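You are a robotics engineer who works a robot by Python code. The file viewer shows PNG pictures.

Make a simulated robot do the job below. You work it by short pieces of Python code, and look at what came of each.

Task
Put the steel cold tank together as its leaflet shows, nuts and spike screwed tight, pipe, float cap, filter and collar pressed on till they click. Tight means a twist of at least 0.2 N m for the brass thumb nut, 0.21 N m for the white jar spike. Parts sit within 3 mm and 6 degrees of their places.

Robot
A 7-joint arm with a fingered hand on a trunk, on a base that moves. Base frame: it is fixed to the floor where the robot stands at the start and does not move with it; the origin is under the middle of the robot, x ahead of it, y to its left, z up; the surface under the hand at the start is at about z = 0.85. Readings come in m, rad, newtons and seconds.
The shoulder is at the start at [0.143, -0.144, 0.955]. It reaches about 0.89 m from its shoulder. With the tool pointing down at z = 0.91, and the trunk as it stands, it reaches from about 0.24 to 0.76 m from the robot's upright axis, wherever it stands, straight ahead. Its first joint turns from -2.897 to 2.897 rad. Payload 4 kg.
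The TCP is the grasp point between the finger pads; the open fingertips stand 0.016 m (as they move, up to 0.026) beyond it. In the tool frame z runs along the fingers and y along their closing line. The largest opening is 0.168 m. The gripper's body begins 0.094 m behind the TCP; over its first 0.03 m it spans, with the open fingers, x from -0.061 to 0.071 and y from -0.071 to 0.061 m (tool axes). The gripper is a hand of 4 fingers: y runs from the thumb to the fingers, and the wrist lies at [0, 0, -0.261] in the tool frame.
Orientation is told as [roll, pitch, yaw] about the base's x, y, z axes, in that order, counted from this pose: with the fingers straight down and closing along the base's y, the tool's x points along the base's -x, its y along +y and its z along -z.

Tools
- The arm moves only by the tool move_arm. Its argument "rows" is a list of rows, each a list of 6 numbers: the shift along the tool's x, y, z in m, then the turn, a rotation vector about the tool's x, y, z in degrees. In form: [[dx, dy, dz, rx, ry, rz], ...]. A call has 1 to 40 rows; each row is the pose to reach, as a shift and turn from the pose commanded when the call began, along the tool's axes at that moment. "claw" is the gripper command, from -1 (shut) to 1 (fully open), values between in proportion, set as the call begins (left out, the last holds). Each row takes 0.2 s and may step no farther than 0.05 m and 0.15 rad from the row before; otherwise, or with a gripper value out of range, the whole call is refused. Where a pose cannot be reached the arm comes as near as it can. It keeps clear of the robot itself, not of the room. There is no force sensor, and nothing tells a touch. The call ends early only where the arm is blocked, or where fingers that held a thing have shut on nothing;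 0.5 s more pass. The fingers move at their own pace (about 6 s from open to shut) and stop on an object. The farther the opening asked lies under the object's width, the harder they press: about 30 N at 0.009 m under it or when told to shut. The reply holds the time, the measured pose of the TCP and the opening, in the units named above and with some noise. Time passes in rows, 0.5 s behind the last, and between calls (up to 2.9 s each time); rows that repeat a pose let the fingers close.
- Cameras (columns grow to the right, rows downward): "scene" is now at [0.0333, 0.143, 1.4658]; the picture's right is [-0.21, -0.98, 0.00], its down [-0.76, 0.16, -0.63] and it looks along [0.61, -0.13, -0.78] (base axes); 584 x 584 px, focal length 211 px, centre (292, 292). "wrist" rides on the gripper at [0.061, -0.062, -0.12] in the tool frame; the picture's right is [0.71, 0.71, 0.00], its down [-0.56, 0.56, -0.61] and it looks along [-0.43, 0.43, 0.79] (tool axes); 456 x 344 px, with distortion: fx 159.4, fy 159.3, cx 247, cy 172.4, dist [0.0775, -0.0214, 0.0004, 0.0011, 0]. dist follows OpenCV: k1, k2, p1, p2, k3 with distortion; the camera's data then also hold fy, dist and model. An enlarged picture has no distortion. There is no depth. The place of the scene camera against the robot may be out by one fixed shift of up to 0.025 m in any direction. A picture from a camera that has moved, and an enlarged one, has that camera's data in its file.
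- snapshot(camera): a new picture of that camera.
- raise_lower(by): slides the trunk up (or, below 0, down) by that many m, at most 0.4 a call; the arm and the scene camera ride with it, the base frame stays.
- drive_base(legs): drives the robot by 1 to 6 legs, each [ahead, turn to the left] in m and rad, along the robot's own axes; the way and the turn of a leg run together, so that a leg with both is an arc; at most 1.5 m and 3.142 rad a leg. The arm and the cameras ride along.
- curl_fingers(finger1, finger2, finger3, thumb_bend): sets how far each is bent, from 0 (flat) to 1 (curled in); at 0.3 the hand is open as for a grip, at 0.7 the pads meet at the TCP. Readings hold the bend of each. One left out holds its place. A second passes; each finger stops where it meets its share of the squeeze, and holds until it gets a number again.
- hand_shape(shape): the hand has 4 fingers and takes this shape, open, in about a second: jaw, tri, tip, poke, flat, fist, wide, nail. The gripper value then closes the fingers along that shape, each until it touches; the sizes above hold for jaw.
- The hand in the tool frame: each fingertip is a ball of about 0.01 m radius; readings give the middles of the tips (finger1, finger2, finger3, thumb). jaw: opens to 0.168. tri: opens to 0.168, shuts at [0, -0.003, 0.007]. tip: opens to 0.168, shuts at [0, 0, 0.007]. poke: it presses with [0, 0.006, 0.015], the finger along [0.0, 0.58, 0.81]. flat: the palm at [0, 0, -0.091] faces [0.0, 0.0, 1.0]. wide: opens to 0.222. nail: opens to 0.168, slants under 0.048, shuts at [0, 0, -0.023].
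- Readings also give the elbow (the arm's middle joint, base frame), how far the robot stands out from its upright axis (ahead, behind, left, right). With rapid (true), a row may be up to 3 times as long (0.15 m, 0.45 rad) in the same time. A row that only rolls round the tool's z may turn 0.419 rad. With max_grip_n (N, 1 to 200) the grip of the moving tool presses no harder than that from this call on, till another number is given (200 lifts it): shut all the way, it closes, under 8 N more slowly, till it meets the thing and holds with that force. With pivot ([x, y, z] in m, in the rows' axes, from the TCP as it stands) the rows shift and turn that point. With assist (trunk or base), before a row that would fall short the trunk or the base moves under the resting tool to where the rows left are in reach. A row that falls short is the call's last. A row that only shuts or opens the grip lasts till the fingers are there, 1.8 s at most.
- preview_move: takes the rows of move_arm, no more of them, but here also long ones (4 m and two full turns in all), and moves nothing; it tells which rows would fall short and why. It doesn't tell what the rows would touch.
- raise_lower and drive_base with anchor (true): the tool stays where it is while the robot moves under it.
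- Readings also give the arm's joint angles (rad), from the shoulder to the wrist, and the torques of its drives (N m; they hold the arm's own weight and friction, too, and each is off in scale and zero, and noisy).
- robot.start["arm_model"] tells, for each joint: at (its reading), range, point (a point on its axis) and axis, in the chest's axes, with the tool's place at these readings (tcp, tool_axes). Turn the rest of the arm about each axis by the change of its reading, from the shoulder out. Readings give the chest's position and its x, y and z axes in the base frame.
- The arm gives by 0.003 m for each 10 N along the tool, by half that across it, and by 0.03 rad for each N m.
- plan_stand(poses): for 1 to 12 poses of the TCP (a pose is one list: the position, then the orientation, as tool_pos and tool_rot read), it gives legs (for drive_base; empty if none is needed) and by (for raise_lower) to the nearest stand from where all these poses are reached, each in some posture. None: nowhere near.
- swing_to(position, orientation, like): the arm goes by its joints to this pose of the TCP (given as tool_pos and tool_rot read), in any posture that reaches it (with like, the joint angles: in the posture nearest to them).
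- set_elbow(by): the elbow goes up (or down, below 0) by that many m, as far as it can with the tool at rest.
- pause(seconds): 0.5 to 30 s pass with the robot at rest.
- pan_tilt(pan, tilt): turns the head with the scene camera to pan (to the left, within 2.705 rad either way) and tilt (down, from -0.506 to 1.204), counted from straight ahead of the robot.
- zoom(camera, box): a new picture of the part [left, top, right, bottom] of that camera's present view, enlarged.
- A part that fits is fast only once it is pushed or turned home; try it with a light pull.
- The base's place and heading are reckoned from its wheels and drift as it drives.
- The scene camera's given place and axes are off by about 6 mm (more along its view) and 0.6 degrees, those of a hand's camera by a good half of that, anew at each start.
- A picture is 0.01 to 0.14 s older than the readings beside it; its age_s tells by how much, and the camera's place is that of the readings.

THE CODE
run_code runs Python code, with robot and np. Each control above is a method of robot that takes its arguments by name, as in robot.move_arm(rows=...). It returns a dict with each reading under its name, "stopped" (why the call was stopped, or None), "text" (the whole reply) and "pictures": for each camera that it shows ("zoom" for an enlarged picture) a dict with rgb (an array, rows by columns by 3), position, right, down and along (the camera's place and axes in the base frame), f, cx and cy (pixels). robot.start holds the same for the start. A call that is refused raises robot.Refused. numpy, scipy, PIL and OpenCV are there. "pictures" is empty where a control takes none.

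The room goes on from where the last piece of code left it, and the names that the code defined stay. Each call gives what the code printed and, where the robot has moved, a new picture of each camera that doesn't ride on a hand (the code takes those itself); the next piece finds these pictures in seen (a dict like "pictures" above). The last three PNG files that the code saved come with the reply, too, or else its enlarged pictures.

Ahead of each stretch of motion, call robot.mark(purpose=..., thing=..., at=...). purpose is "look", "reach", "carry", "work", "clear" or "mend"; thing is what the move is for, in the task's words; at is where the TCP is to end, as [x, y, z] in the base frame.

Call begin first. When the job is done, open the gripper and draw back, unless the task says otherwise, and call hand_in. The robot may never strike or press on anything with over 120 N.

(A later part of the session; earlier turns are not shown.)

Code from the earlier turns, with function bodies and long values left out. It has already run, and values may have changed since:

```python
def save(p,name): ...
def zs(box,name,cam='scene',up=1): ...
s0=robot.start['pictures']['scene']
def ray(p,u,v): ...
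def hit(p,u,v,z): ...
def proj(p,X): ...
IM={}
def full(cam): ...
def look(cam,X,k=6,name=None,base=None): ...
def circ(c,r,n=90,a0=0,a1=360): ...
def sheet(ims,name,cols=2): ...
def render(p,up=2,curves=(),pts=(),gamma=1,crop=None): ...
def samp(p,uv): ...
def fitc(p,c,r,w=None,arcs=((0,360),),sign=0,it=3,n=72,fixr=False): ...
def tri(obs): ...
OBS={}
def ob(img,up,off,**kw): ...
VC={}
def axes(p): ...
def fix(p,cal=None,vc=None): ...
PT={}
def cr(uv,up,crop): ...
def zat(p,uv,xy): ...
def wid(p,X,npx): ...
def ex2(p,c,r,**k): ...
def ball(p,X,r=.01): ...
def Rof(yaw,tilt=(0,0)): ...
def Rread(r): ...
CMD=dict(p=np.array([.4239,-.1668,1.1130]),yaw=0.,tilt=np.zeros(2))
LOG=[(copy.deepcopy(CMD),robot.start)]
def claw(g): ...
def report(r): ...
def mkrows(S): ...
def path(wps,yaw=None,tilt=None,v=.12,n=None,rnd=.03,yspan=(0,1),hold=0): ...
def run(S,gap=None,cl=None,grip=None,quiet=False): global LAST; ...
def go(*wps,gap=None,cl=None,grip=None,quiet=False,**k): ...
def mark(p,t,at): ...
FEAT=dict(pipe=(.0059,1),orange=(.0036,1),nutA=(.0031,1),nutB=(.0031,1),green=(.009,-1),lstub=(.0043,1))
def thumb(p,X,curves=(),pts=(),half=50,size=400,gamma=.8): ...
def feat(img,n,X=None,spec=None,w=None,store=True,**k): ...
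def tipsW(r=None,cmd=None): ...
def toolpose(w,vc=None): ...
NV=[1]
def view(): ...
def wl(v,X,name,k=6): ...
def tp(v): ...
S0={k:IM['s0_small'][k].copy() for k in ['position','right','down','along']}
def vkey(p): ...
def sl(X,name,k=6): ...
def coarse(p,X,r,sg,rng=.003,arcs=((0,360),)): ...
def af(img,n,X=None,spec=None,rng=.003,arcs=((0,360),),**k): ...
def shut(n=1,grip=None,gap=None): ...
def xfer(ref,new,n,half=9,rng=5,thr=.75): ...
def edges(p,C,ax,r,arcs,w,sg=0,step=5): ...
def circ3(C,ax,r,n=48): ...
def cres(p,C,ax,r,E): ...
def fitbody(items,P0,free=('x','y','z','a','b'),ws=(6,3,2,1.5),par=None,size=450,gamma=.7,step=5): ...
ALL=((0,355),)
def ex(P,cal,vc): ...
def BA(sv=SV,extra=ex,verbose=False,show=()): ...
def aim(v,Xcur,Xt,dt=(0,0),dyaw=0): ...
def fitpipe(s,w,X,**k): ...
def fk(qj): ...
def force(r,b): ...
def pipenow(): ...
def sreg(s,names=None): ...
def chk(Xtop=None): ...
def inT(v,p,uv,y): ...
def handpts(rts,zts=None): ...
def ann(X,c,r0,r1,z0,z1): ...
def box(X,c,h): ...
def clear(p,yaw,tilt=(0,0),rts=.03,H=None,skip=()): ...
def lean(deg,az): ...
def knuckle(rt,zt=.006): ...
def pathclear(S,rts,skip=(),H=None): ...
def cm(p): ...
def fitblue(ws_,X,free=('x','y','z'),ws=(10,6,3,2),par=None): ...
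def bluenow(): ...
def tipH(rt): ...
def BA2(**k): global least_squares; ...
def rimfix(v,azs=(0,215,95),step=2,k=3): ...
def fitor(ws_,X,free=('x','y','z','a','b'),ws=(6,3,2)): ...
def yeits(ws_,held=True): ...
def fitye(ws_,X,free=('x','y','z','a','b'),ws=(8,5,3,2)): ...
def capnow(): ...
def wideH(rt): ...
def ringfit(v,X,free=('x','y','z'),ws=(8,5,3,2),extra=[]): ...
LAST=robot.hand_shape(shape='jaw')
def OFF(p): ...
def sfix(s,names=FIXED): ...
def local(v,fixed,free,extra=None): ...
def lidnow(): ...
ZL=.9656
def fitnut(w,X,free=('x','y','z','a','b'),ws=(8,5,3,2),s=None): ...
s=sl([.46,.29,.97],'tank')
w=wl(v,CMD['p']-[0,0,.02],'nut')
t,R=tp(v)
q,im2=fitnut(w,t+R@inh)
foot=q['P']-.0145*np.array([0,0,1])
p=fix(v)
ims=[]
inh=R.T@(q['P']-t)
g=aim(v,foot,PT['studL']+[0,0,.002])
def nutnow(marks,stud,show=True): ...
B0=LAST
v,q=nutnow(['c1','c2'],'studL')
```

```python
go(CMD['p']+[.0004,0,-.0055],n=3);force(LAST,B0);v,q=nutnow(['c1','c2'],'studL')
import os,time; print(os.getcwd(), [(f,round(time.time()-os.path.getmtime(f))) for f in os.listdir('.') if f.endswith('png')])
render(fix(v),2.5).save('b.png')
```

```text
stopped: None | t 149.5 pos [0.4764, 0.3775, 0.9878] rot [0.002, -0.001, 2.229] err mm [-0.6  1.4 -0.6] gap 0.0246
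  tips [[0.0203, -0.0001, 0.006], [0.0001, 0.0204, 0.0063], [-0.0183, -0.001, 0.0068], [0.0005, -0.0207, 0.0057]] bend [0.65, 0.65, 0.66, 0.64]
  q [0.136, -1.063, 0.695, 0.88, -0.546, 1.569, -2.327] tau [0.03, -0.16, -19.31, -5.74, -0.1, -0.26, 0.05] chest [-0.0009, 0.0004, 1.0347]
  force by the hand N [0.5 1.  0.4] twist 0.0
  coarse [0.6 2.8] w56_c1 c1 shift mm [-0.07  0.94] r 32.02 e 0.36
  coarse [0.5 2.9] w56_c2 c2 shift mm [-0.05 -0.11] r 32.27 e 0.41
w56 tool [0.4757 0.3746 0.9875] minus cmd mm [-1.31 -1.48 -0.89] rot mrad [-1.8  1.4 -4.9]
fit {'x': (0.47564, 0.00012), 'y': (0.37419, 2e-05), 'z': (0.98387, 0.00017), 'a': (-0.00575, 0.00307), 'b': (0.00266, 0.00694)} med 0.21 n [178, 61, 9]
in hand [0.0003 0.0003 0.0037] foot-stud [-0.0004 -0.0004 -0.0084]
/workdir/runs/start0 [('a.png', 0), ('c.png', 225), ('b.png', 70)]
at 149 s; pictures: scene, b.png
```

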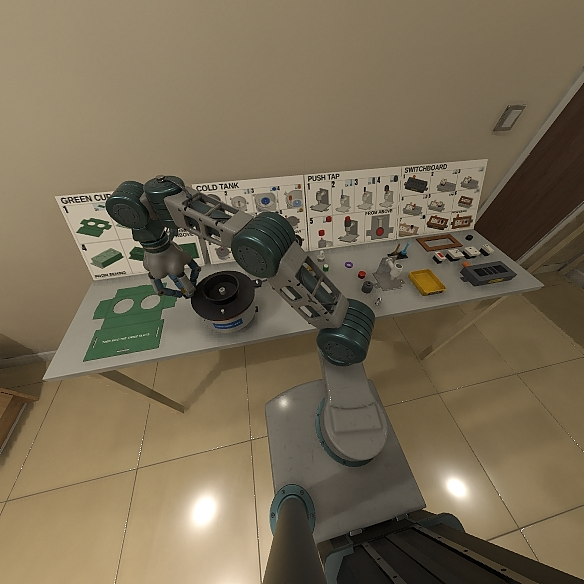

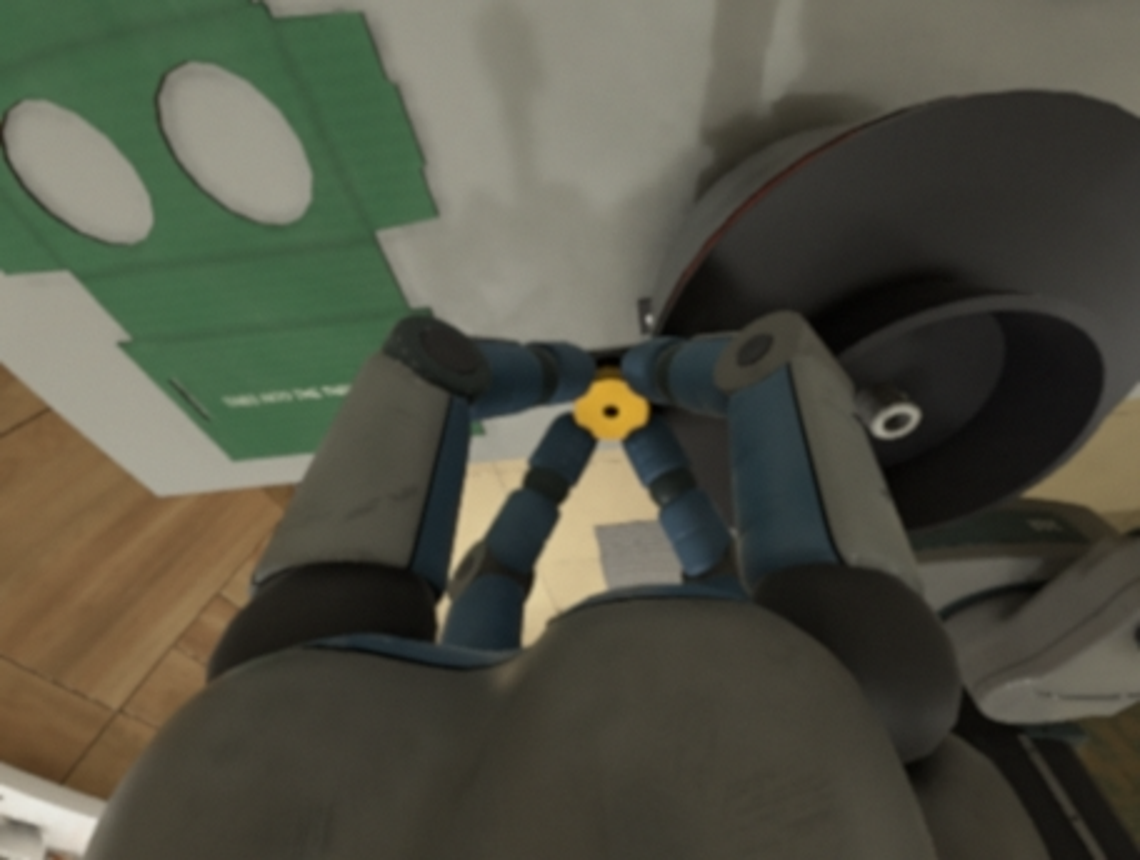

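```python
def roll(d,gap=None,cl=None,grip=None,step=23.5,quiet=False):
    n=max(1,int(np.ceil(abs(d)/step)))
    while True:
        wgt=np.ones(n)
        if n>3:wgt[0]=wgt[-1]=.5
        if abs(d)/wgt.sum()<=step:break
        n+=1
    Y=CMD['yaw']+d*np.cumsum(wgt)/wgt.sum()
    return run(np.array([np.r_[CMD['p'],y,CMD['tilt']] for y in Y]),gap,cl,grip,quiet)
def nutz(stud,show=True):
    """height of the nut on its stud from the scene camera, and its place in the hand"""
    v=view();t,R=tp(v);w=wl(v,CMD['p']-[0,0,.012],'nut');q,im=fitnut(w,t+R@inh,ws=(14,8,5,3,2));e=q['P']-t
    print('in hand',R.T@e,'world',e,'tool minus cmd by nut xy',np.round((PT[stud][:2]-e[:2]-CMD['p'][:2])*1e3,2),'nut top by readings',round(q['z'],4),round(LAST['tool_pos'][2]+e[2],4),round(CMD['p'][2]-.001+e[2],4))
    s=sl([.46,.27+(PT[stud][1]-.27)*.3,.97],'tank');sfix(s,['lab1','lab2']);p=fix(s)
    cv=[circ(np.r_[PT[stud][:2],ZL+.0145],.01355,30),circ(np.r_[PT[stud][:2],ZL+.0145],.0033,12)]
    sheet([render(IM[w],1.7,gamma=.8),thumb(p,PT[stud],cv,half=50,size=590,gamma=.7)],'a.png');return v,q
mark('work','brass thumb nut',CMD['p']-[0,0,.004])
go(CMD['p']+[0,-.0003,-.0015],n=1,grip=8,cl=-1);force(LAST,B0)
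roll(-150);force(LAST,B0);v,q=nutz('studL')
```

```text
stopped: None | t 150.3 pos [0.4764, 0.3774, 0.9875] rot [0.001, -0.001, 2.229] err mm [-0.6  1.6  0.6] gap 0.024
  tips [[0.0203, -0.0001, 0.006], [0.0001, 0.0204, 0.0063], [-0.0199, 0.0003, 0.0056], [0.0005, -0.0207, 0.0057]] bend [0.65, 0.65, 0.65, 0.64]
  q [0.143, -1.07, 0.7, 0.873, -0.55, 1.571, -2.323] tau [1.36, -0.23, -16.74, -4.92, -0.14, -0.1, 0.1] chest [-0.0011, 0.0003, 1.0347]
  force by the hand N [ 0.7  0.3 -3.8] twist 0.05
stopped: None | t 152.5 pos [0.4761, 0.3764, 0.9877] rot [0.002, 0.003, -0.381] err mm [-0.9  0.6  0.8] gap 0.0239
  tips [[0.0203, -0.0001, 0.006], [0.0002, 0.0199, 0.006], [-0.0199, 0.0003, 0.0056], [0.0001, -0.0209, 0.006]] bend [0.65, 0.65, 0.65, 0.64]
  q [0.086, -1.199, 0.703, 0.864, 0.789, 1.576, -0.864] tau [-1.33, -0.46, -18.02, -5.17, -0.35, -0.25, 0.08] chest [-0.0002, -0.0014, 1.0331]
  force by the hand N [ 0.1  2.9 -2.8] twist 0.03
w57 tool [0.4781 0.3771 0.9877] minus cmd mm [1.07 1.39 0.74] rot mrad [4.5 2.4 2.7]
fit {'x': (0.47799, 0.0001), 'y': (0.37652, 4e-05), 'z': (0.98405, 0.00016), 'a': (0.0052, 0.00379), 'b': (-0.0018, 0.00596)} med 0.1 n [178, 52, 13]
in hand [-0.0002 -0.0006  0.0036] world [-0.0001 -0.0006 -0.0036] tool minus cmd by nut xy [-0.87 -0.55] nut top by readings 0.984 0.9841 0.9823
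xfer lab1 [-1.21 -0.64] 1.0
xfer lab2 [-1.13 -0.65] 0.99
at 152 s; pictures: scene, a.png
```

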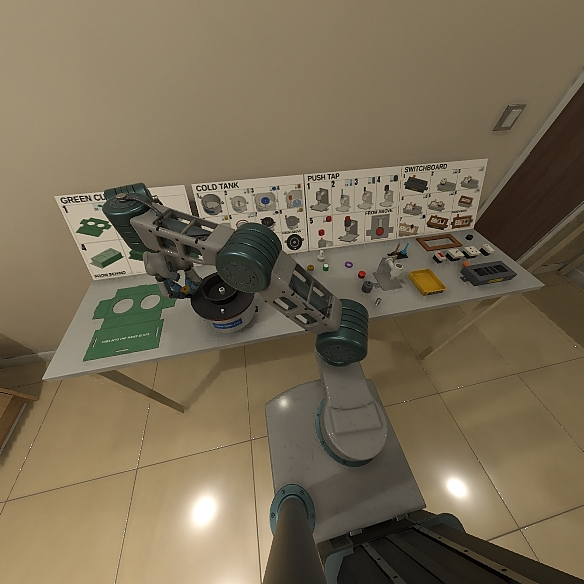

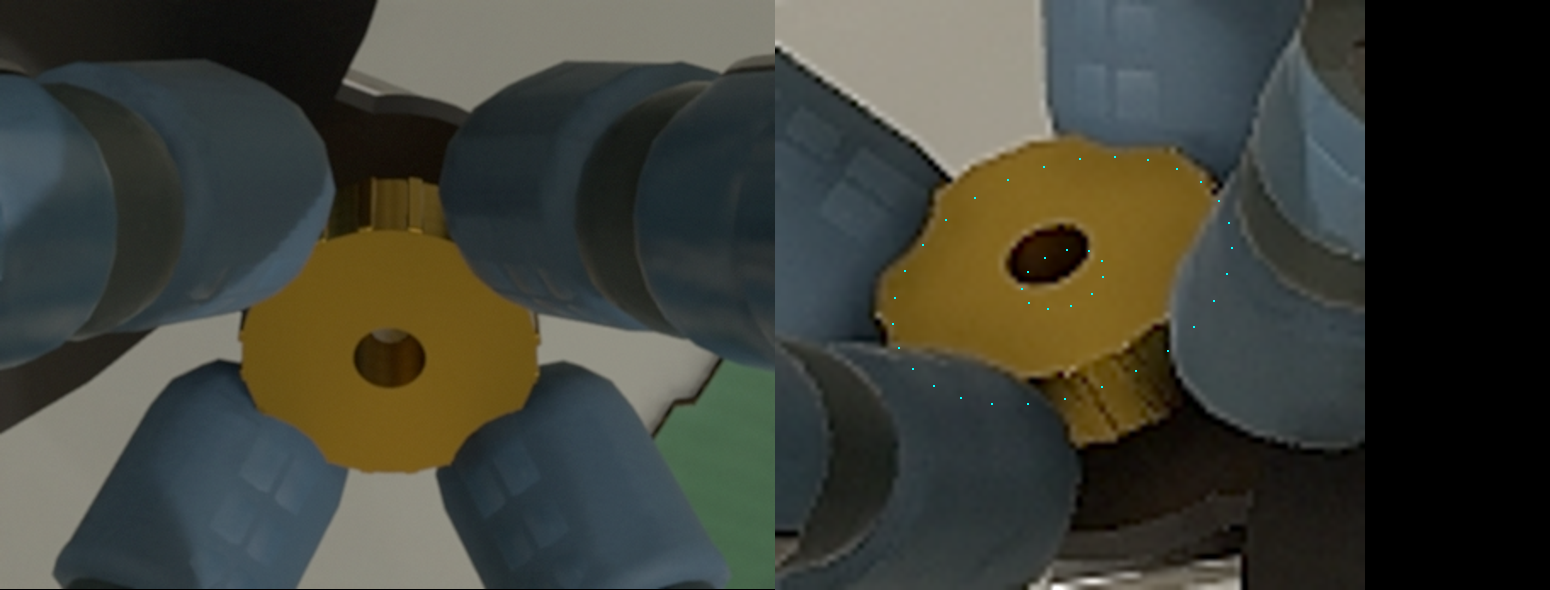

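```python
def nuth(s,stud,z0):
    q,im=fitbody([(s,0,.0033,ALL,1)],np.r_[PT[stud][:2],z0],free=('z',),ws=(3,2,1.5));print('nut above seat mm',round((q['z']-ZL-.0145)*1e3,2));return q['z']
zn=nuth('s57_tank','studL',.9835)
def rollrows(d): 
    n=int(np.ceil(abs(d)/20));return [[0,0,0,0,0,float(-d*(k+1)/n)] for k in range(n)]
for d in (-200,-240,-280):print(d,robot.preview_move(rows=rollrows(d))['text'][:300])
```

```text
fit {'z': (0.98335, 6e-05)} med 0.15 n [72]
nut above seat mm 3.25
-200 every row is in reach
fingertips at the last pose, as now bent (base frame): [[0.492, 0.363, 0.98], [0.463, 0.362, 0.98], [0.461, 0.39, 0.98], [0.49, 0.392, 0.98]]
-240 every row is in reach
fingertips at the last pose, as now bent (base frame): [[0.479, 0.356, 0.98], [0.457, 0.374, 0.98], [0.474, 0.397, 0.98], [0.497, 0.38, 0.98]]
-280 every row is in reach
fingertips at the last pose, as now bent (base frame): [[0.465, 0.359, 0.98], [0.459, 0.387, 0.98], [0.487, 0.394, 0.98], [0.494, 0.366, 0.98]]
at 152 s; pictures: scene
```

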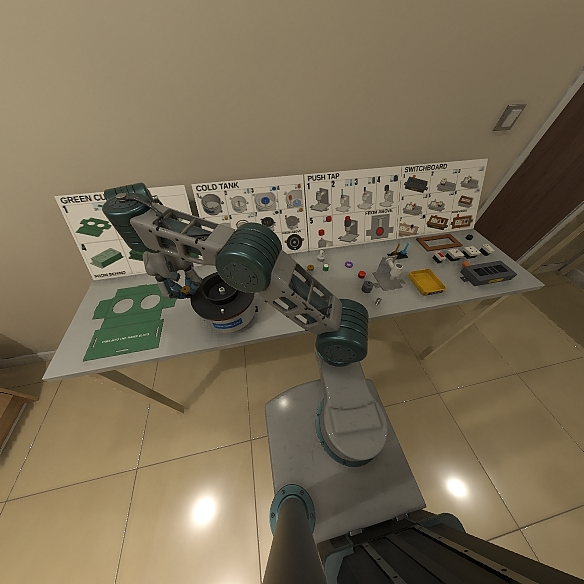

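```python
roll(-180,step=20);force(LAST,B0);v,q=nutz('studL');zn=nuth('s%d_tank'%NV[0],'studL',zn-.0005)
```

```text
stopped: None | t 155.0 pos [0.4754, 0.3762, 0.9874] rot [0.002, -0.002, 2.753] err mm [-1.6  0.4  0.5] gap 0.0251
  tips [[0.0207, 0.0003, 0.0063], [-0.0001, 0.021, 0.0063], [-0.0199, 0.0003, 0.0056], [0.0001, -0.02, 0.0066]] bend [0.65, 0.65, 0.65, 0.64]
  q [-0.103, -1.018, 0.696, 0.876, 1.216, 1.573, 1.864] tau [-0.05, -1.04, -16.97, -5.32, -0.26, 0.03, 0.06] chest [-0.0001, -0.0013, 1.0331]
  force by the hand N [ 0.1  2.4 -4. ] twist 0.01
w58 tool [0.4757 0.3746 0.9864] minus cmd mm [-1.28 -1.18 -0.52] rot mrad [-3.4  4.8 -4.5]
fit {'x': (0.47546, 0.0001), 'y': (0.37484, 4e-05), 'z': (0.98322, 0.00015), 'a': (-0.00517, 0.00344), 'b': (0.0033, 0.0061)} med 0.14 n [178, 56, 11]
in hand [-0.0003 -0.0002  0.0032] world [-0.0003  0.0003 -0.0032] tool minus cmd by nut xy [-0.69 -1.44] nut top by readings 0.9832 0.9842 0.9827
xfer lab1 [-0.85 -0.77] 0.99
xfer lab2 [-0.69 -0.79] 0.98
fit {'z': (0.98285, 6e-05)} med 0.1 n [72]
nut above seat mm 2.75
at 155 s; pictures: scene, a.png
```

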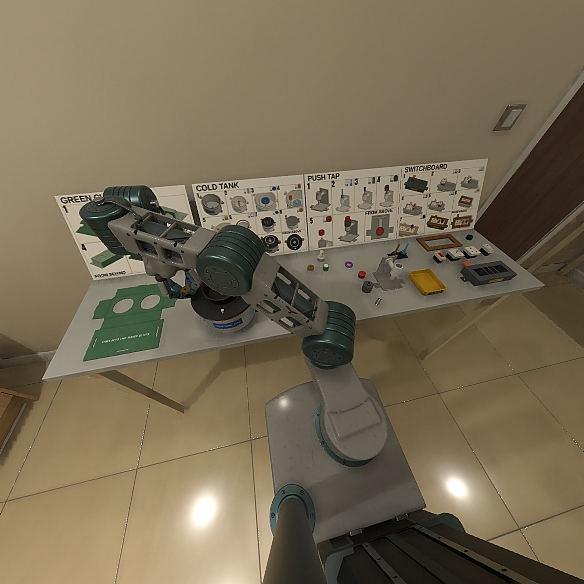

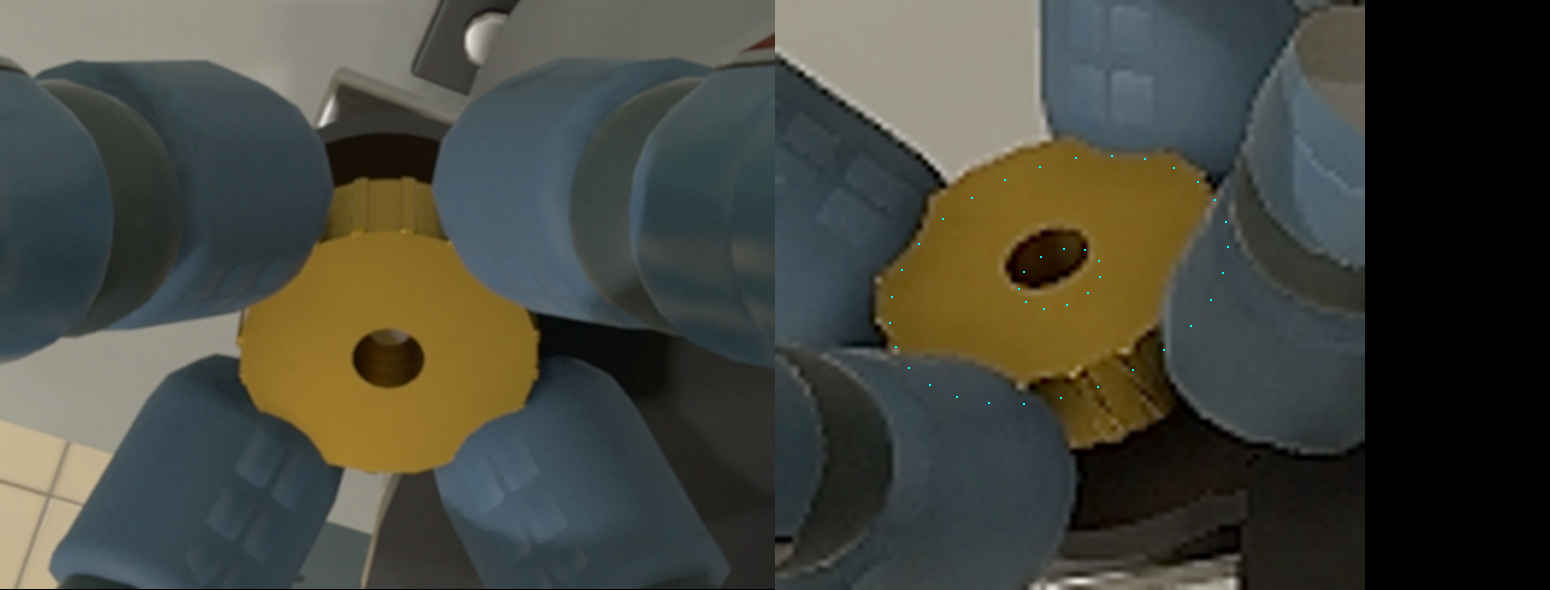

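```python
_mk=mkrows
def mkrows(S):
    rows=_mk(S)
    for k,s in enumerate(S):
        if np.allclose(s[4:6],CMD['tilt']):rows[k][3:]=[0.,0.,float(CMD['yaw']-s[3])]
    return rows
def stroke(back,fwd,dz,grip=8,gap=.034,dxy=(0,0)):
    shut(gap=gap) if False else run(np.r_[CMD['p'],CMD['yaw'],CMD['tilt']][None],gap=gap,quiet=True)
    r=roll(back,step=21,quiet=True);print('wound back',r['joint angles'],r['finger_gap'],r['joint torques'])
    if r['stopped']:return
    if dz or any(dxy):go(CMD['p']+[*dxy,dz],n=1,cl=-1,grip=grip,quiet=True)
    run(np.r_[CMD['p'],CMD['yaw'],CMD['tilt']][None],cl=-1,grip=grip,quiet=True);print('gripped',LAST['finger_gap'],LAST['time'])
    return roll(-fwd,step=21)
print(robot.preview_move(rows=rollrows(360))['text'][:100])
stroke(360,360,-.0012,dxy=(-.0003,0));force(LAST,B0);v,q=nutz('studL');zn=nuth('s%d_tank'%NV[0],'studL',zn-.0008)
```

```text
every row is in reach
fingertips at the last pose, as now bent (base frame): [[0.495, 0.369, 0.98], 
wound back [-0.087, -0.721, 0.689, 0.878, -1.176, 1.571, -2.349] 0.0322 [-0.11, -0.24, -18.72, -4.93, -0.1, -0.02, 0.08]
gripped 0.0213 162.0
stopped: None | t 166.3 pos [0.4754, 0.3775, 0.984] rot [-0.003, 0.001, 2.751] err mm [-1.3  1.7 -1.7] gap 0.022
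  tips [[0.0206, -0.0001, 0.007], [0.0002, 0.0198, 0.0056], [-0.02, 0.0005, 0.0065], [-0.0002, -0.0187, 0.006]] bend [0.65, 0.64, 0.65, 0.65]
  q [0.168, -1.246, 0.698, 0.873, 0.426, 1.571, 2.613] tau [-0.52, -0.46, -21.01, -6.45, -0.31, -0.16, 0.07] chest [-0.0004, 0.0002, 1.0309]
  force by the hand N [-0.4  1.6  3.5] twist 0.02
w59 tool [0.4768 0.3747 0.9836] minus cmd mm [ 0.13 -1.05 -2.15] rot mrad [-0.4 -0.5 -5.4]
fit {'x': (0.476, 8e-05), 'y': (0.37432, 3e-05), 'z': (0.9815, 0.00013), 'a': (-0.00606, 0.00433), 'b': (0.00345, 0.00619)} med 0.13 n [178, 60, 13]
in hand [-0.0006  0.0007  0.0021] world [-0.0008 -0.0004 -0.0021] tool minus cmd by nut xy [ 0.18 -0.8 ] nut top by readings 0.9815 0.9819 0.9827
xfer lab1 [-1.97 -2.84] 0.99
xfer lab2 [-1.47 -2.85] 0.98
fit {'z': (0.98261, 6e-05)} med 0.25 n [72]
nut above seat mm 2.51
at 166 s; pictures: scene, a.png
```

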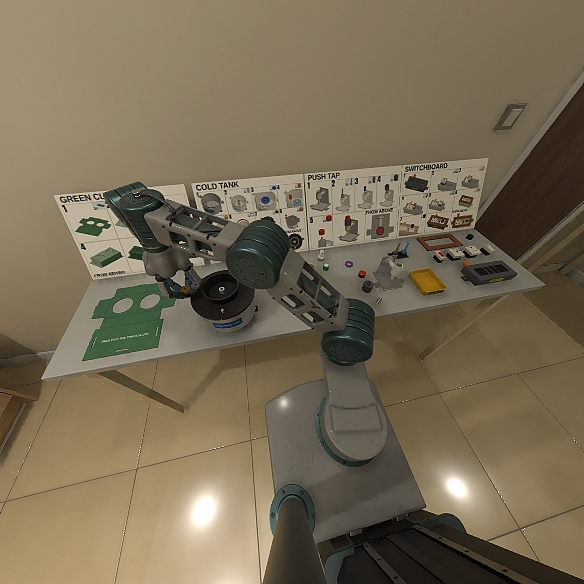

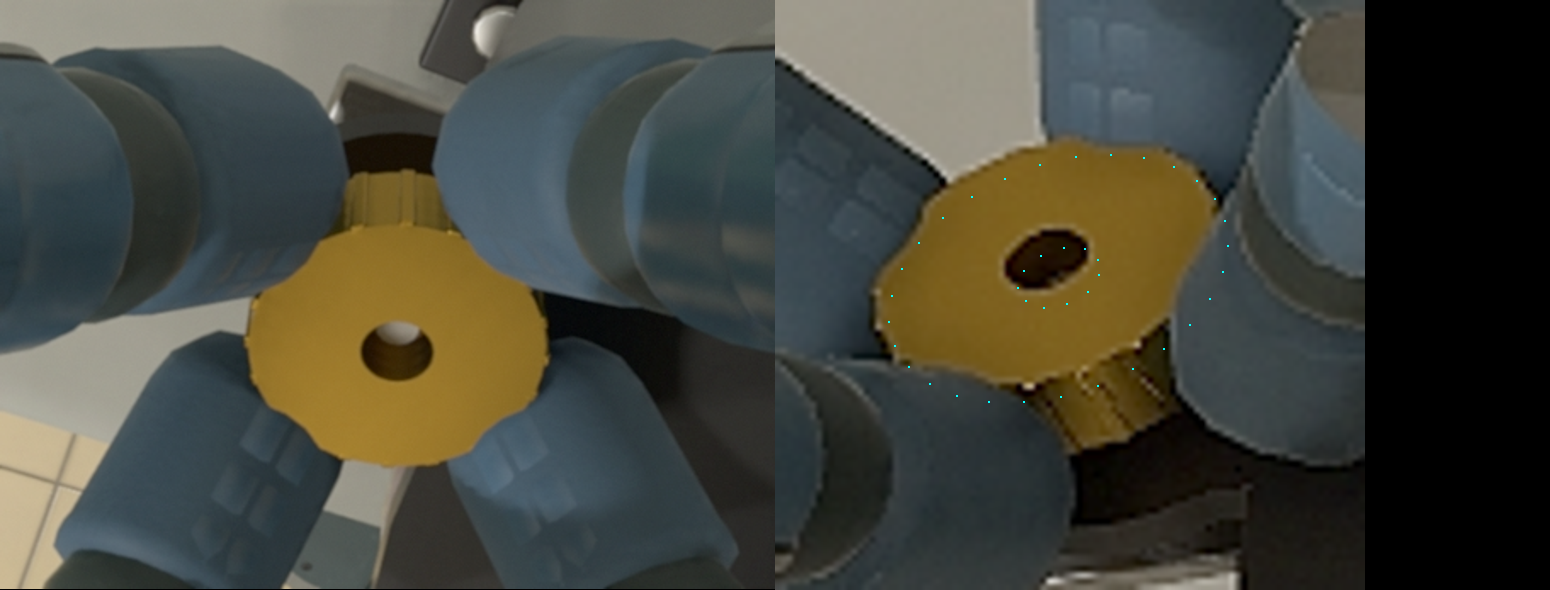

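```python
import inspect
cz=np.array([l[1]['chest position'][2] for l in LOG]);print(np.round(cz[-14:],4),np.median(cz))
CZ0=float(np.median(cz))
def sl(X,name,k=6):
    name='s%d_%s'%(NV[0],name);p=look('scene',X,k=k,name=name,base=s0);p['given']=p['position'].copy();p['vid']=NV[0]
    dz=LAST['chest position'][2]-CZ0
    if np.linalg.norm(p['position']-S0['position']-[0,0,dz])>.004:print('SCENE CAMERA MOVED',p['position'])
    else:p.update(S0);p['position']=S0['position']+[0,0,dz]
    return name
mark('work','brass thumb nut',CMD['p'])
r=stroke(360,360,0,grip=8)
v,q=nutz('studL');s='s%d_tank'%NV[0];print(IM[s]['given']-S0['position'],VC[vkey(IM[s])]);zn=nuth(s,'studL',ZL+.0145+.001)
```

```text
[1.0346 1.0345 1.0347 1.0346 1.0346 1.0347 1.0347 1.0331 1.0331 1.0331 1.031  1.0311 1.031  1.0309] 1.0346
wound back [-0.058, -0.757, 0.719, 0.85, -1.203, 1.571, -2.314] 0.0337 [0.22, -0.34, -18.74, -4.81, -0.09, -0.04, 0.11]
gripped 0.0231 172.9
stopped: None | t 177.3 pos [0.4762, 0.3765, 0.9847] rot [0.001, -0.002, 2.751] err mm [-0.5  0.7 -1. ] gap 0.0235
  tips [[0.0196, -0.0003, 0.006], [-0.0002, 0.0196, 0.0056], [-0.0193, 0.0003, 0.0073], [-0.0003, -0.02, 0.006]] bend [0.65, 0.65, 0.65, 0.64]
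  q [-0.091, -1.035, 0.71, 0.862, 1.237, 1.573, 1.848] tau [-0.22, -0.3, -19.88, -5.67, -0.28, -0.09, 0.12] chest [-0.0009, 0.0003, 1.0336]
w60 tool [0.4768 0.3735 0.9841] minus cmd mm [ 0.13 -2.29 -1.64] rot mrad [-1.8  4.1 -7. ]
fit {'x': (0.47681, 8e-05), 'y': (0.37384, 3e-05), 'z': (0.98129, 0.00013), 'a': (0.00014, 0.00471), 'b': (-0.00057, 0.00585)} med 0.11 n [175, 60, 12]
in hand [-0.0001 -0.0004  0.0028] world [-0.      0.0004 -0.0028] tool minus cmd by nut xy [-0.64 -1.56] nut top by readings 0.9813 0.9819 0.9819
xfer lab1 [-0.34 -0.59] 0.99
xfer lab2 [-0.23 -0.56] 0.99
[ 0.0002  0.0002 -0.0003] [ 0.0001 -0.      0.0001 -0.     -0.0001 -0.    ]
fit {'z': (0.98072, 5e-05)} med 0.1 n [72]
nut above seat mm 0.62
at 177 s; pictures: scene, a.png
```

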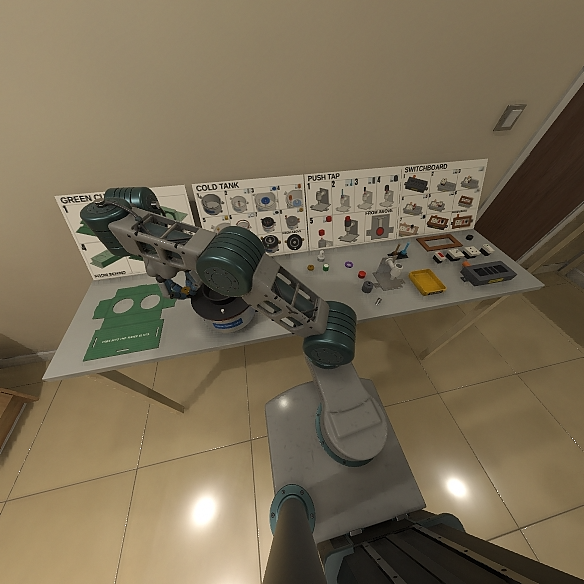

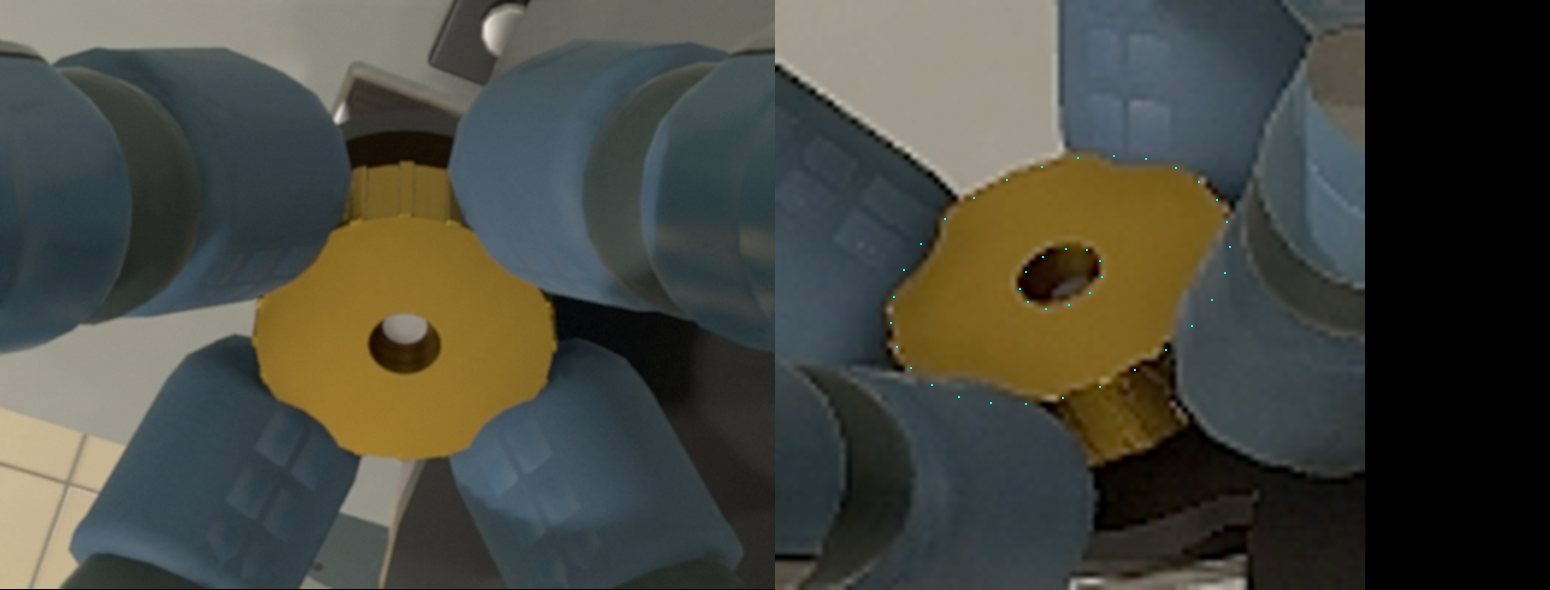

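```python
r=robot.snapshot(camera='wrist');print({k:v for k,v in r.items() if k not in('pictures',)})
for l in LOG[-16:]:print(round(l[0]['yaw']),l[1]['joint torques'][6],l[1]['finger_gap'],l[1]['tool_rot'])
```

```text
{'stopped': None, 'text': 'taken', 'taken': ''}
128 0.1 0.0238 [0.002, -0.001, 2.229]
128 0.05 0.0237 [0.002, -0.001, 2.229]
128 0.07 0.0237 [0.002, -0.001, 2.229]
128 0.05 0.0246 [0.002, -0.001, 2.229]
128 0.1 0.024 [0.001, -0.001, 2.229]
-22 0.08 0.0239 [0.002, 0.003, -0.381]
-202 0.06 0.0251 [0.002, -0.002, 2.753]
-202 0.06 0.0357 [0.002, -0.002, 2.76]
158 0.08 0.0322 [-0.004, 0.003, 2.763]
158 0.04 0.0164 [-0.004, 0.001, 2.759]
158 0.04 0.0213 [-0.002, -0.001, 2.757]
-202 0.07 0.022 [-0.003, 0.001, 2.751]
-202 0.07 0.0338 [-0.002, 0.002, 2.758]
158 0.11 0.0337 [-0.003, 0.0, 2.759]
158 0.09 0.0231 [0.0, 0.0, 2.755]
-202 0.12 0.0235 [0.001, -0.002, 2.751]
at 177 s; pictures: none, as the robot has not moved
```

```python
T0=.077
def tighten(step=30,lim=.3,end=-202,grip=None):
    while CMD['yaw']-step>=end-1e-6:
        r=roll(-step,step=15,quiet=True,**({} if grip is None else dict(cl=-1,grip=grip)));tw=r['joint torques'][6]-T0
        lag=((np.degrees(r['tool_rot'][2])-CMD['yaw']+180)%360-180)
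        print('yaw',round(CMD['yaw']),'twist',round(tw,2),'tau5',r['joint torques'][4],'lag deg',round(lag,2),'gap',r['finger_gap'],'z',r['tool_pos'][2])
        if r['stopped'] or abs(tw)>lim:break
mark('work','brass thumb nut',CMD['p'])
r=stroke(360,190,0,grip=14)
if abs(r['joint torques'][6]-T0)<.2:tighten(step=34,lim=.2)
v,q=nutz('studL');s='s%d_tank'%NV[0];zn=nuth(s,'studL',ZL+.0145)
```

```text
wound back [0.003, -0.843, 0.714, 0.85, -1.063, 1.571, -2.428] 0.0347 [0.27, -0.17, -18.99, -5.01, -0.15, -0.03, 0.08]
gripped 0.0213 183.9
stopped: None | t 186.5 pos [0.4765, 0.3757, 0.9841] rot [-0.003, 0.004, -0.568] err mm [-0.2 -0.1 -1.6] gap 0.0215
  tips [[0.02, 0.0006, 0.0062], [-0.0001, 0.0202, 0.0056], [-0.0187, 0.0001, 0.0073], [0.0005, -0.0183, 0.0058]] bend [0.65, 0.65, 0.65, 0.65]
  q [0.161, -1.262, 0.723, 0.845, 0.62, 1.578, -0.522] tau [-0.5, -0.21, -20.57, -6.19, -0.19, -0.16, 0.1] chest [0.0006, -0.0002, 1.0359]
yaw -66 twist 0.05 tau5 -0.16 lag deg 0.11 gap 0.0226 z 0.9848
yaw -100 twist 0.07 tau5 -0.38 lag deg -0.32 gap 0.0228 z 0.9847
yaw -134 twist 0.02 tau5 -0.32 lag deg -0.42 gap 0.0228 z 0.9845
yaw -168 twist 0.0 tau5 -0.31 lag deg -0.05 gap 0.0228 z 0.9844
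yaw -202 twist 0.0 tau5 -0.32 lag deg -0.26 gap 0.0215 z 0.9844
w61 tool [0.4761 0.373  0.9849] minus cmd mm [-0.63 -2.72 -0.81] rot mrad [-4.   4.7 -6.2]
fit {'x': (0.47605, 8e-05), 'y': (0.37378, 3e-05), 'z': (0.98102, 0.00013), 'a': (-0.00979, 0.00362), 'b': (-0.0043, 0.00578)} med 0.09 n [171, 57, 13]
in hand [-0.0003 -0.0007  0.0039] world [-0.      0.0007 -0.0039] tool minus cmd by nut xy [-0.63 -1.92] nut top by readings 0.981 0.9805 0.9808
xfer lab1 [-0.32 -0.88] 0.98
xfer lab2 [-0.3 -0.9] 0.97
fit {'z': (0.98008, 5e-05)} med 0.09 n [71]
nut above seat mm -0.02
at 192 s; pictures: scene, a.png
```

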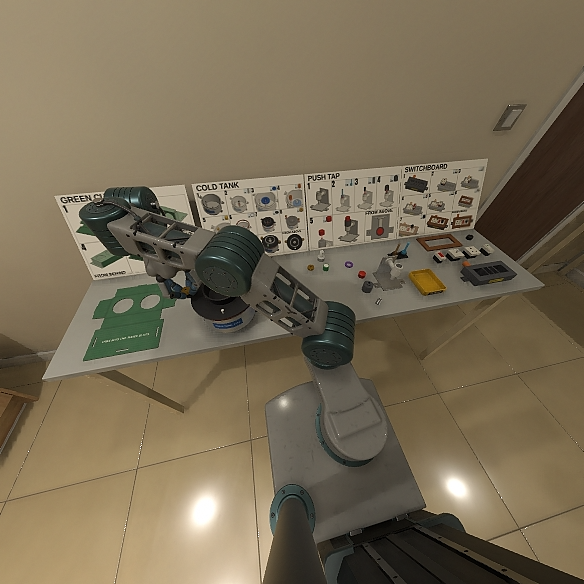

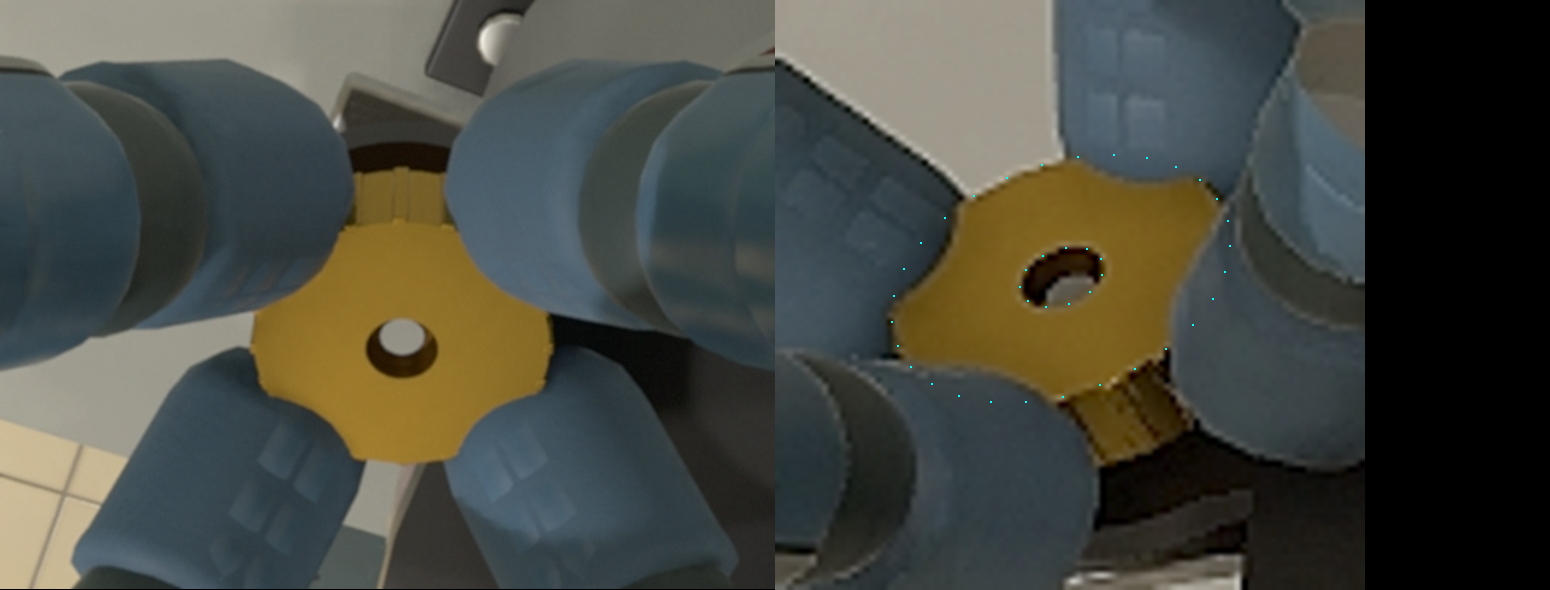

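```python
print(LAST['joint angles'],LAST["joints allow a turn about the tool's z of"])
for d in (-60,-90,-120,-150):print(d,robot.preview_move(rows=rollrows(d))['text'][:300])
force(LAST,B0)
```

```text
[-0.106, -1.016, 0.703, 0.873, 1.244, 1.573, 1.838] [1.396, -6.283]
-60 every row is in reach
fingertips at the last pose, as now bent (base frame): [[0.479, 0.357, 0.979], [0.457, 0.374, 0.979], [0.473, 0.397, 0.979], [0.496, 0.38, 0.979]]
-90 every row is in reach
fingertips at the last pose, as now bent (base frame): [[0.469, 0.358, 0.979], [0.458, 0.384, 0.979], [0.483, 0.395, 0.979], [0.495, 0.369, 0.979]]
-120 would fall short: row 6 (row 6: joint 5, 7 at its end (1 is at the shoulder); short by 0.001 m and 0.279 rad; another posture of the arm reaches the last pose; with assist the robot looks for a place from which the rows are in reach)
fingertips at the last pose, as now bent (base frame): [[0.46, 0.3
-150 would fall short: row 6, 7, 8 (row 6: joint 5, 7 at its end (1 is at the shoulder); short by 0.001 m and 0.157 rad; another posture of the arm reaches the last pose; with assist the robot looks for a place from which the rows are in reach)
fingertips at the last pose, as now bent (base frame): [[0.4
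  force by the hand N [0.1 3.  2.1] twist 0.03
at 192 s; pictures: scene
```

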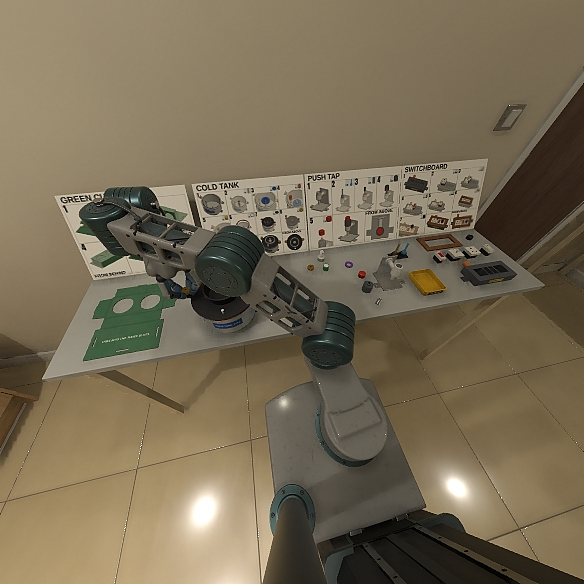

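```python
mark('work','brass thumb nut',CMD['p'])
tighten(step=45,lim=.25,end=-292)
print(LAST['joint angles'],LAST['joint torques'])
v,q=nutz('studL');s='s%d_tank'%NV[0];zn=nuth(s,'studL',ZL+.0145)
```

```text
yaw -247 twist 0.07 tau5 -0.49 lag deg -0.41 gap 0.0216 z 0.9831
yaw -292 twist 0.05 tau5 -0.27 lag deg 9.52 gap 0.0217 z 0.983
[-0.209, -0.899, 0.712, 0.864, 1.442, 1.569, 3.028] [-0.24, -0.65, -19.52, -5.86, -0.27, 0.16, 0.13]
w62 tool [0.4748 0.3745 0.9841] minus cmd mm [-1.86 -1.23 -1.64] rot mrad [ -4.1   0.2 164.9]
fit {'x': (0.4754, 6e-05), 'y': (0.37459, 0.00011), 'z': (0.97971, 0.00018), 'a': (-0.00173, 0.00626), 'b': (-0.00204, 0.00466)} med 0.18 n [170, 61, 12]
in hand [-0.0002 -0.0005  0.0044] world [ 0.0006  0.0001 -0.0044] tool minus cmd by nut xy [-1.21 -1.24] nut top by readings 0.9797 0.9786 0.9803
xfer lab1 [-0.    0.28] 1.0
xfer lab2 [-0.01  0.28] 0.98
fit {'z': (0.97963, 6e-05)} med 0.14 n [68]
nut above seat mm -0.47
at 194 s; pictures: scene, a.png
```

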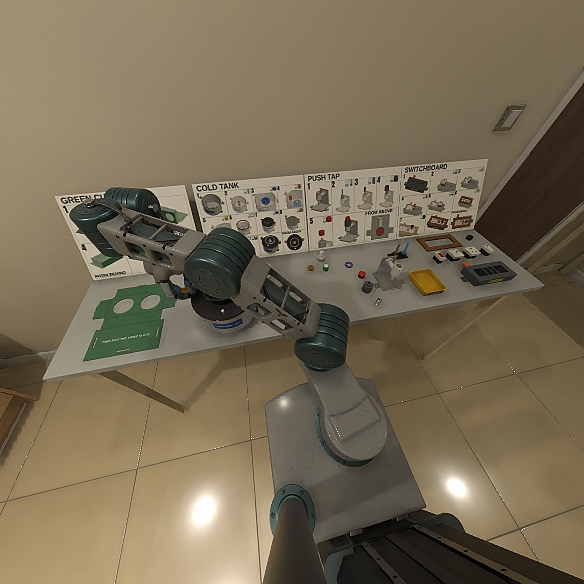

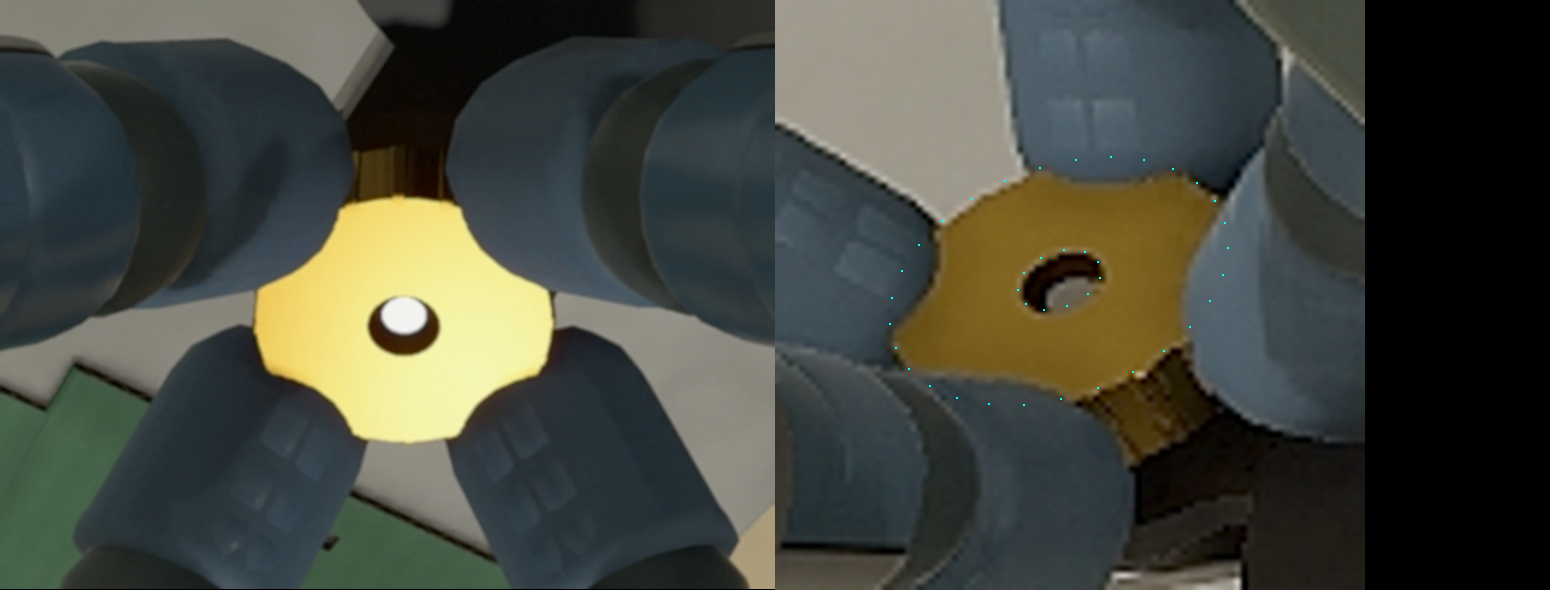

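```python
print(LAST['text'])
for n in ('w60_nut','w61_nut','w62_nut'):
    v=n.split('_')[0];t,R=toolpose(v)
    q,im=fitbody([(n,0,.0033,ALL,0),(n,'d','rs',((-80,80),),0)],t+R@[-.0002,-.0005,.0038],free=('x','y','d'),par=dict(d=-.0022,rs=.0022),ws=(8,5,3,2))
    if n=='w60_nut':ims=[]
    ims+=im
sheet(ims,'a.png',3)
```

```text
time: 194.5
tool_pos: [0.4758, 0.3765, 0.983]
tool_rot: [0.0, 0.004, 1.353]
finger_gap: 0.0217
shape: jaw
bend: [0.65, 0.65, 0.65, 0.65]
fingertips: [[0.0209, 0.0003, 0.0063], [-0.0005, 0.0199, 0.0064], [-0.0185, 0.0005, 0.0056], [-0.0001, -0.0204, 0.0058]]
joint angles: [-0.209, -0.899, 0.712, 0.864, 1.442, 1.569, 3.028]
joint torques: [-0.24, -0.65, -19.52, -5.86, -0.27, 0.16, 0.13]
elbow: [0.3105, 0.2131, 1.2108]
out of reach, approached as far as the arm can: row 3 (row 3: joint 5, 7 at its end (1 is at the shoulder); short by 0.0 m and 0.157 rad)
joints allow a turn about the tool's z of: [0.0, -6.283]
trunk travel left (down, up): [-0.519, 0.071]
robot x, y, heading: [-0.0003, 0.0027, 0.001]
stands out: [0.547, 0.255, 0.448, 0.267]
chest position: [0.0012, -0.001, 1.035]
chest axes: [[1.0, 0.0001, -0.0002], [-0.0001, 1.0, 0.0001], [0.0002, -0.0001, 1.0]]
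head pan, tilt: [-0.211, 0.89]
fit {'x': (0.47614, 2e-05), 'y': (0.37359, 2e-05), 'd': (-0.00186, 6e-05)} med 0.18 n [70, 33]
fit {'x': (0.47614, 2e-05), 'y': (0.37381, 1e-05), 'd': (-0.00162, 7e-05)} med 0.15 n [68, 33]
fit {'x': (0.47562, 2e-05), 'y': (0.37423, 2e-05), 'd': (-0.00133, 5e-05)} med 0.18 n [69, 33]
at 194 s; pictures: a.png
```

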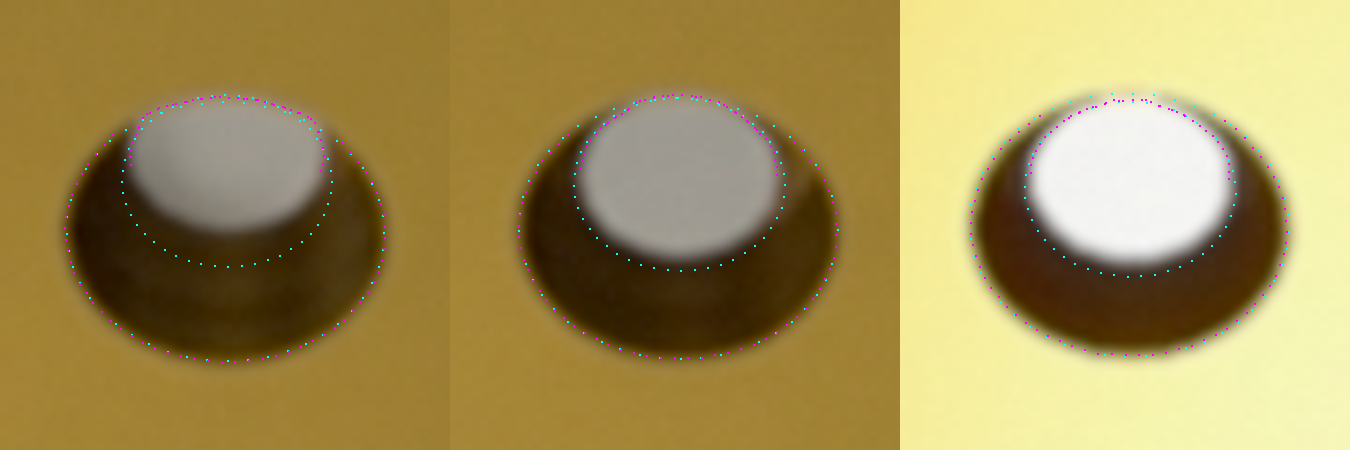

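```python
def studd(v,n=None):
    n=n or v+'_nut';t,R=toolpose(v)
    q,im=fitbody([(n,0,.0033,((50,310),),0),(n,'d','rs',((95,265),),0)],t+R@[-.0002,-.0005,.0038],free=('x','y','d'),par=dict(d=-.0018,rs=.0021),ws=(8,5,3,2));return q['d']
print([studd(v) for v in ('w60','w61','w62')])
mark('work','brass thumb nut',CMD['p'])
run(np.r_[CMD['p'],CMD['yaw'],CMD['tilt']][None],gap=.034,quiet=True);print(LAST['finger_gap'],LAST['tool_rot'],'out of reach' in LAST['text'])
if 'out of reach' not in LAST['text']:CMD['yaw']=-283.
if LAST['finger_gap']>.030:
    r=roll(68-CMD['yaw'],step=21);print(np.degrees(r['tool_rot'][2]),r["joints allow a turn about the tool's z of"])
```

```text
fit {'x': (0.47612, 2e-05), 'y': (0.37358, 1e-05), 'd': (-0.00315, 4e-05)} med 0.07 n [53, 35]
fit {'x': (0.47614, 2e-05), 'y': (0.37382, 1e-05), 'd': (-0.00207, 4e-05)} med 0.07 n [53, 35]
fit {'x': (0.47563, 2e-05), 'y': (0.37422, 2e-05), 'd': (-0.0018, 4e-05)} med 0.08 n [53, 35]
[np.float64(-0.0031517567218448264), np.float64(-0.0020745101518533974), np.float64(-0.0017994212279887091)]
0.0339 [0.0, 0.002, 1.353] False
stopped: None | t 199.5 pos [0.4757, 0.377, 0.9848] rot [-0.001, 0.003, 1.196] err mm [-1.   1.2 -0.9] gap 0.0349
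  tips [[0.0262, 0.0005, 0.0065], [0.0001, 0.0251, 0.0066], [-0.0272, -0.0003, 0.0071], [0.0, -0.0265, 0.0067]] bend [0.62, 0.62, 0.62, 0.62]
  q [0.288, -1.316, 0.798, 0.707, 0.005, 1.641, -1.742] tau [1.56, -0.2, -20.3, -5.28, -0.22, 0.01, 0.1] chest [-0.0004, 0.0008, 1.0334]
68.52575229764645 [6.109, -2.443]
at 200 s; pictures: scene
```

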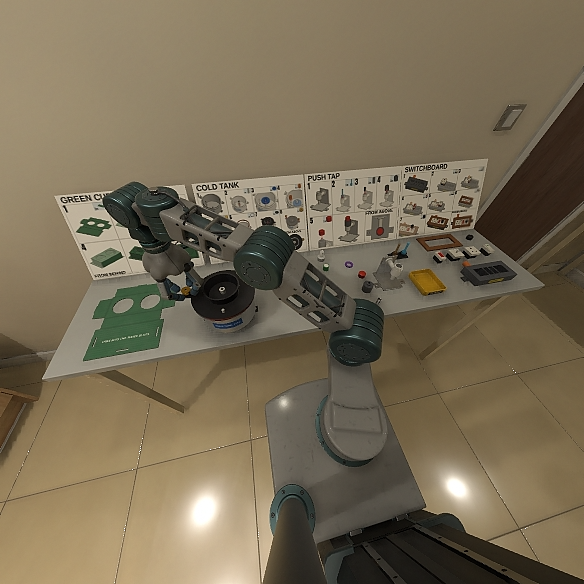

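```python
CMD['yaw']=68.4
mark('work','brass thumb nut',CMD['p']+[0,-.0004,-.0008])
go(CMD['p']+[0,-.0004,-.0008],n=1,cl=-1,grip=14,hold=1,quiet=True);print(LAST['finger_gap'],LAST['joint torques'],LAST['time'])
if LAST['finger_gap']>.026:shut(grip=14)
tighten(step=45,lim=.17,end=-112)
v,q=nutz('studL');s='s%d_tank'%NV[0];zn=nuth(s,'studL',ZL+.014);studd(v)
```

```text
0.025 [0.31, -0.54, -20.28, -5.76, -0.06, 0.14, 0.1] 200.9
yaw 23 twist 0.06 tau5 -0.08 lag deg 0.15 gap 0.0243 z 0.9845
yaw -22 twist 0.29 tau5 0.08 lag deg 0.57 gap 0.0246 z 0.9847
w63 tool [0.476  0.3766 0.9852] minus cmd mm [-0.73  1.27  0.25] rot mrad [-1.7  3.3  9.8]
fit {'x': (0.47588, 0.0001), 'y': (0.3756, 4e-05), 'z': (0.98112, 0.00015), 'a': (0.01191, 0.00394), 'b': (0.00374, 0.00675)} med 0.11 n [169, 51, 12]
in hand [-0.0003 -0.001   0.0041] world [-0.0001 -0.001  -0.0041] tool minus cmd by nut xy [-0.56  0.25] nut top by readings 0.9811 0.9806 0.9799
xfer lab1 [1.74 3.06] 0.96
xfer lab2 [1.1  2.59] 0.97
fit {'z': (0.97974, 6e-05)} med 0.11 n [59]
nut above seat mm -0.36
fit {'x': (0.47568, 2e-05), 'y': (0.37553, 1e-05), 'd': (-0.00178, 4e-05)} med 0.07 n [53, 35]
at 204 s; pictures: scene, a.png
```

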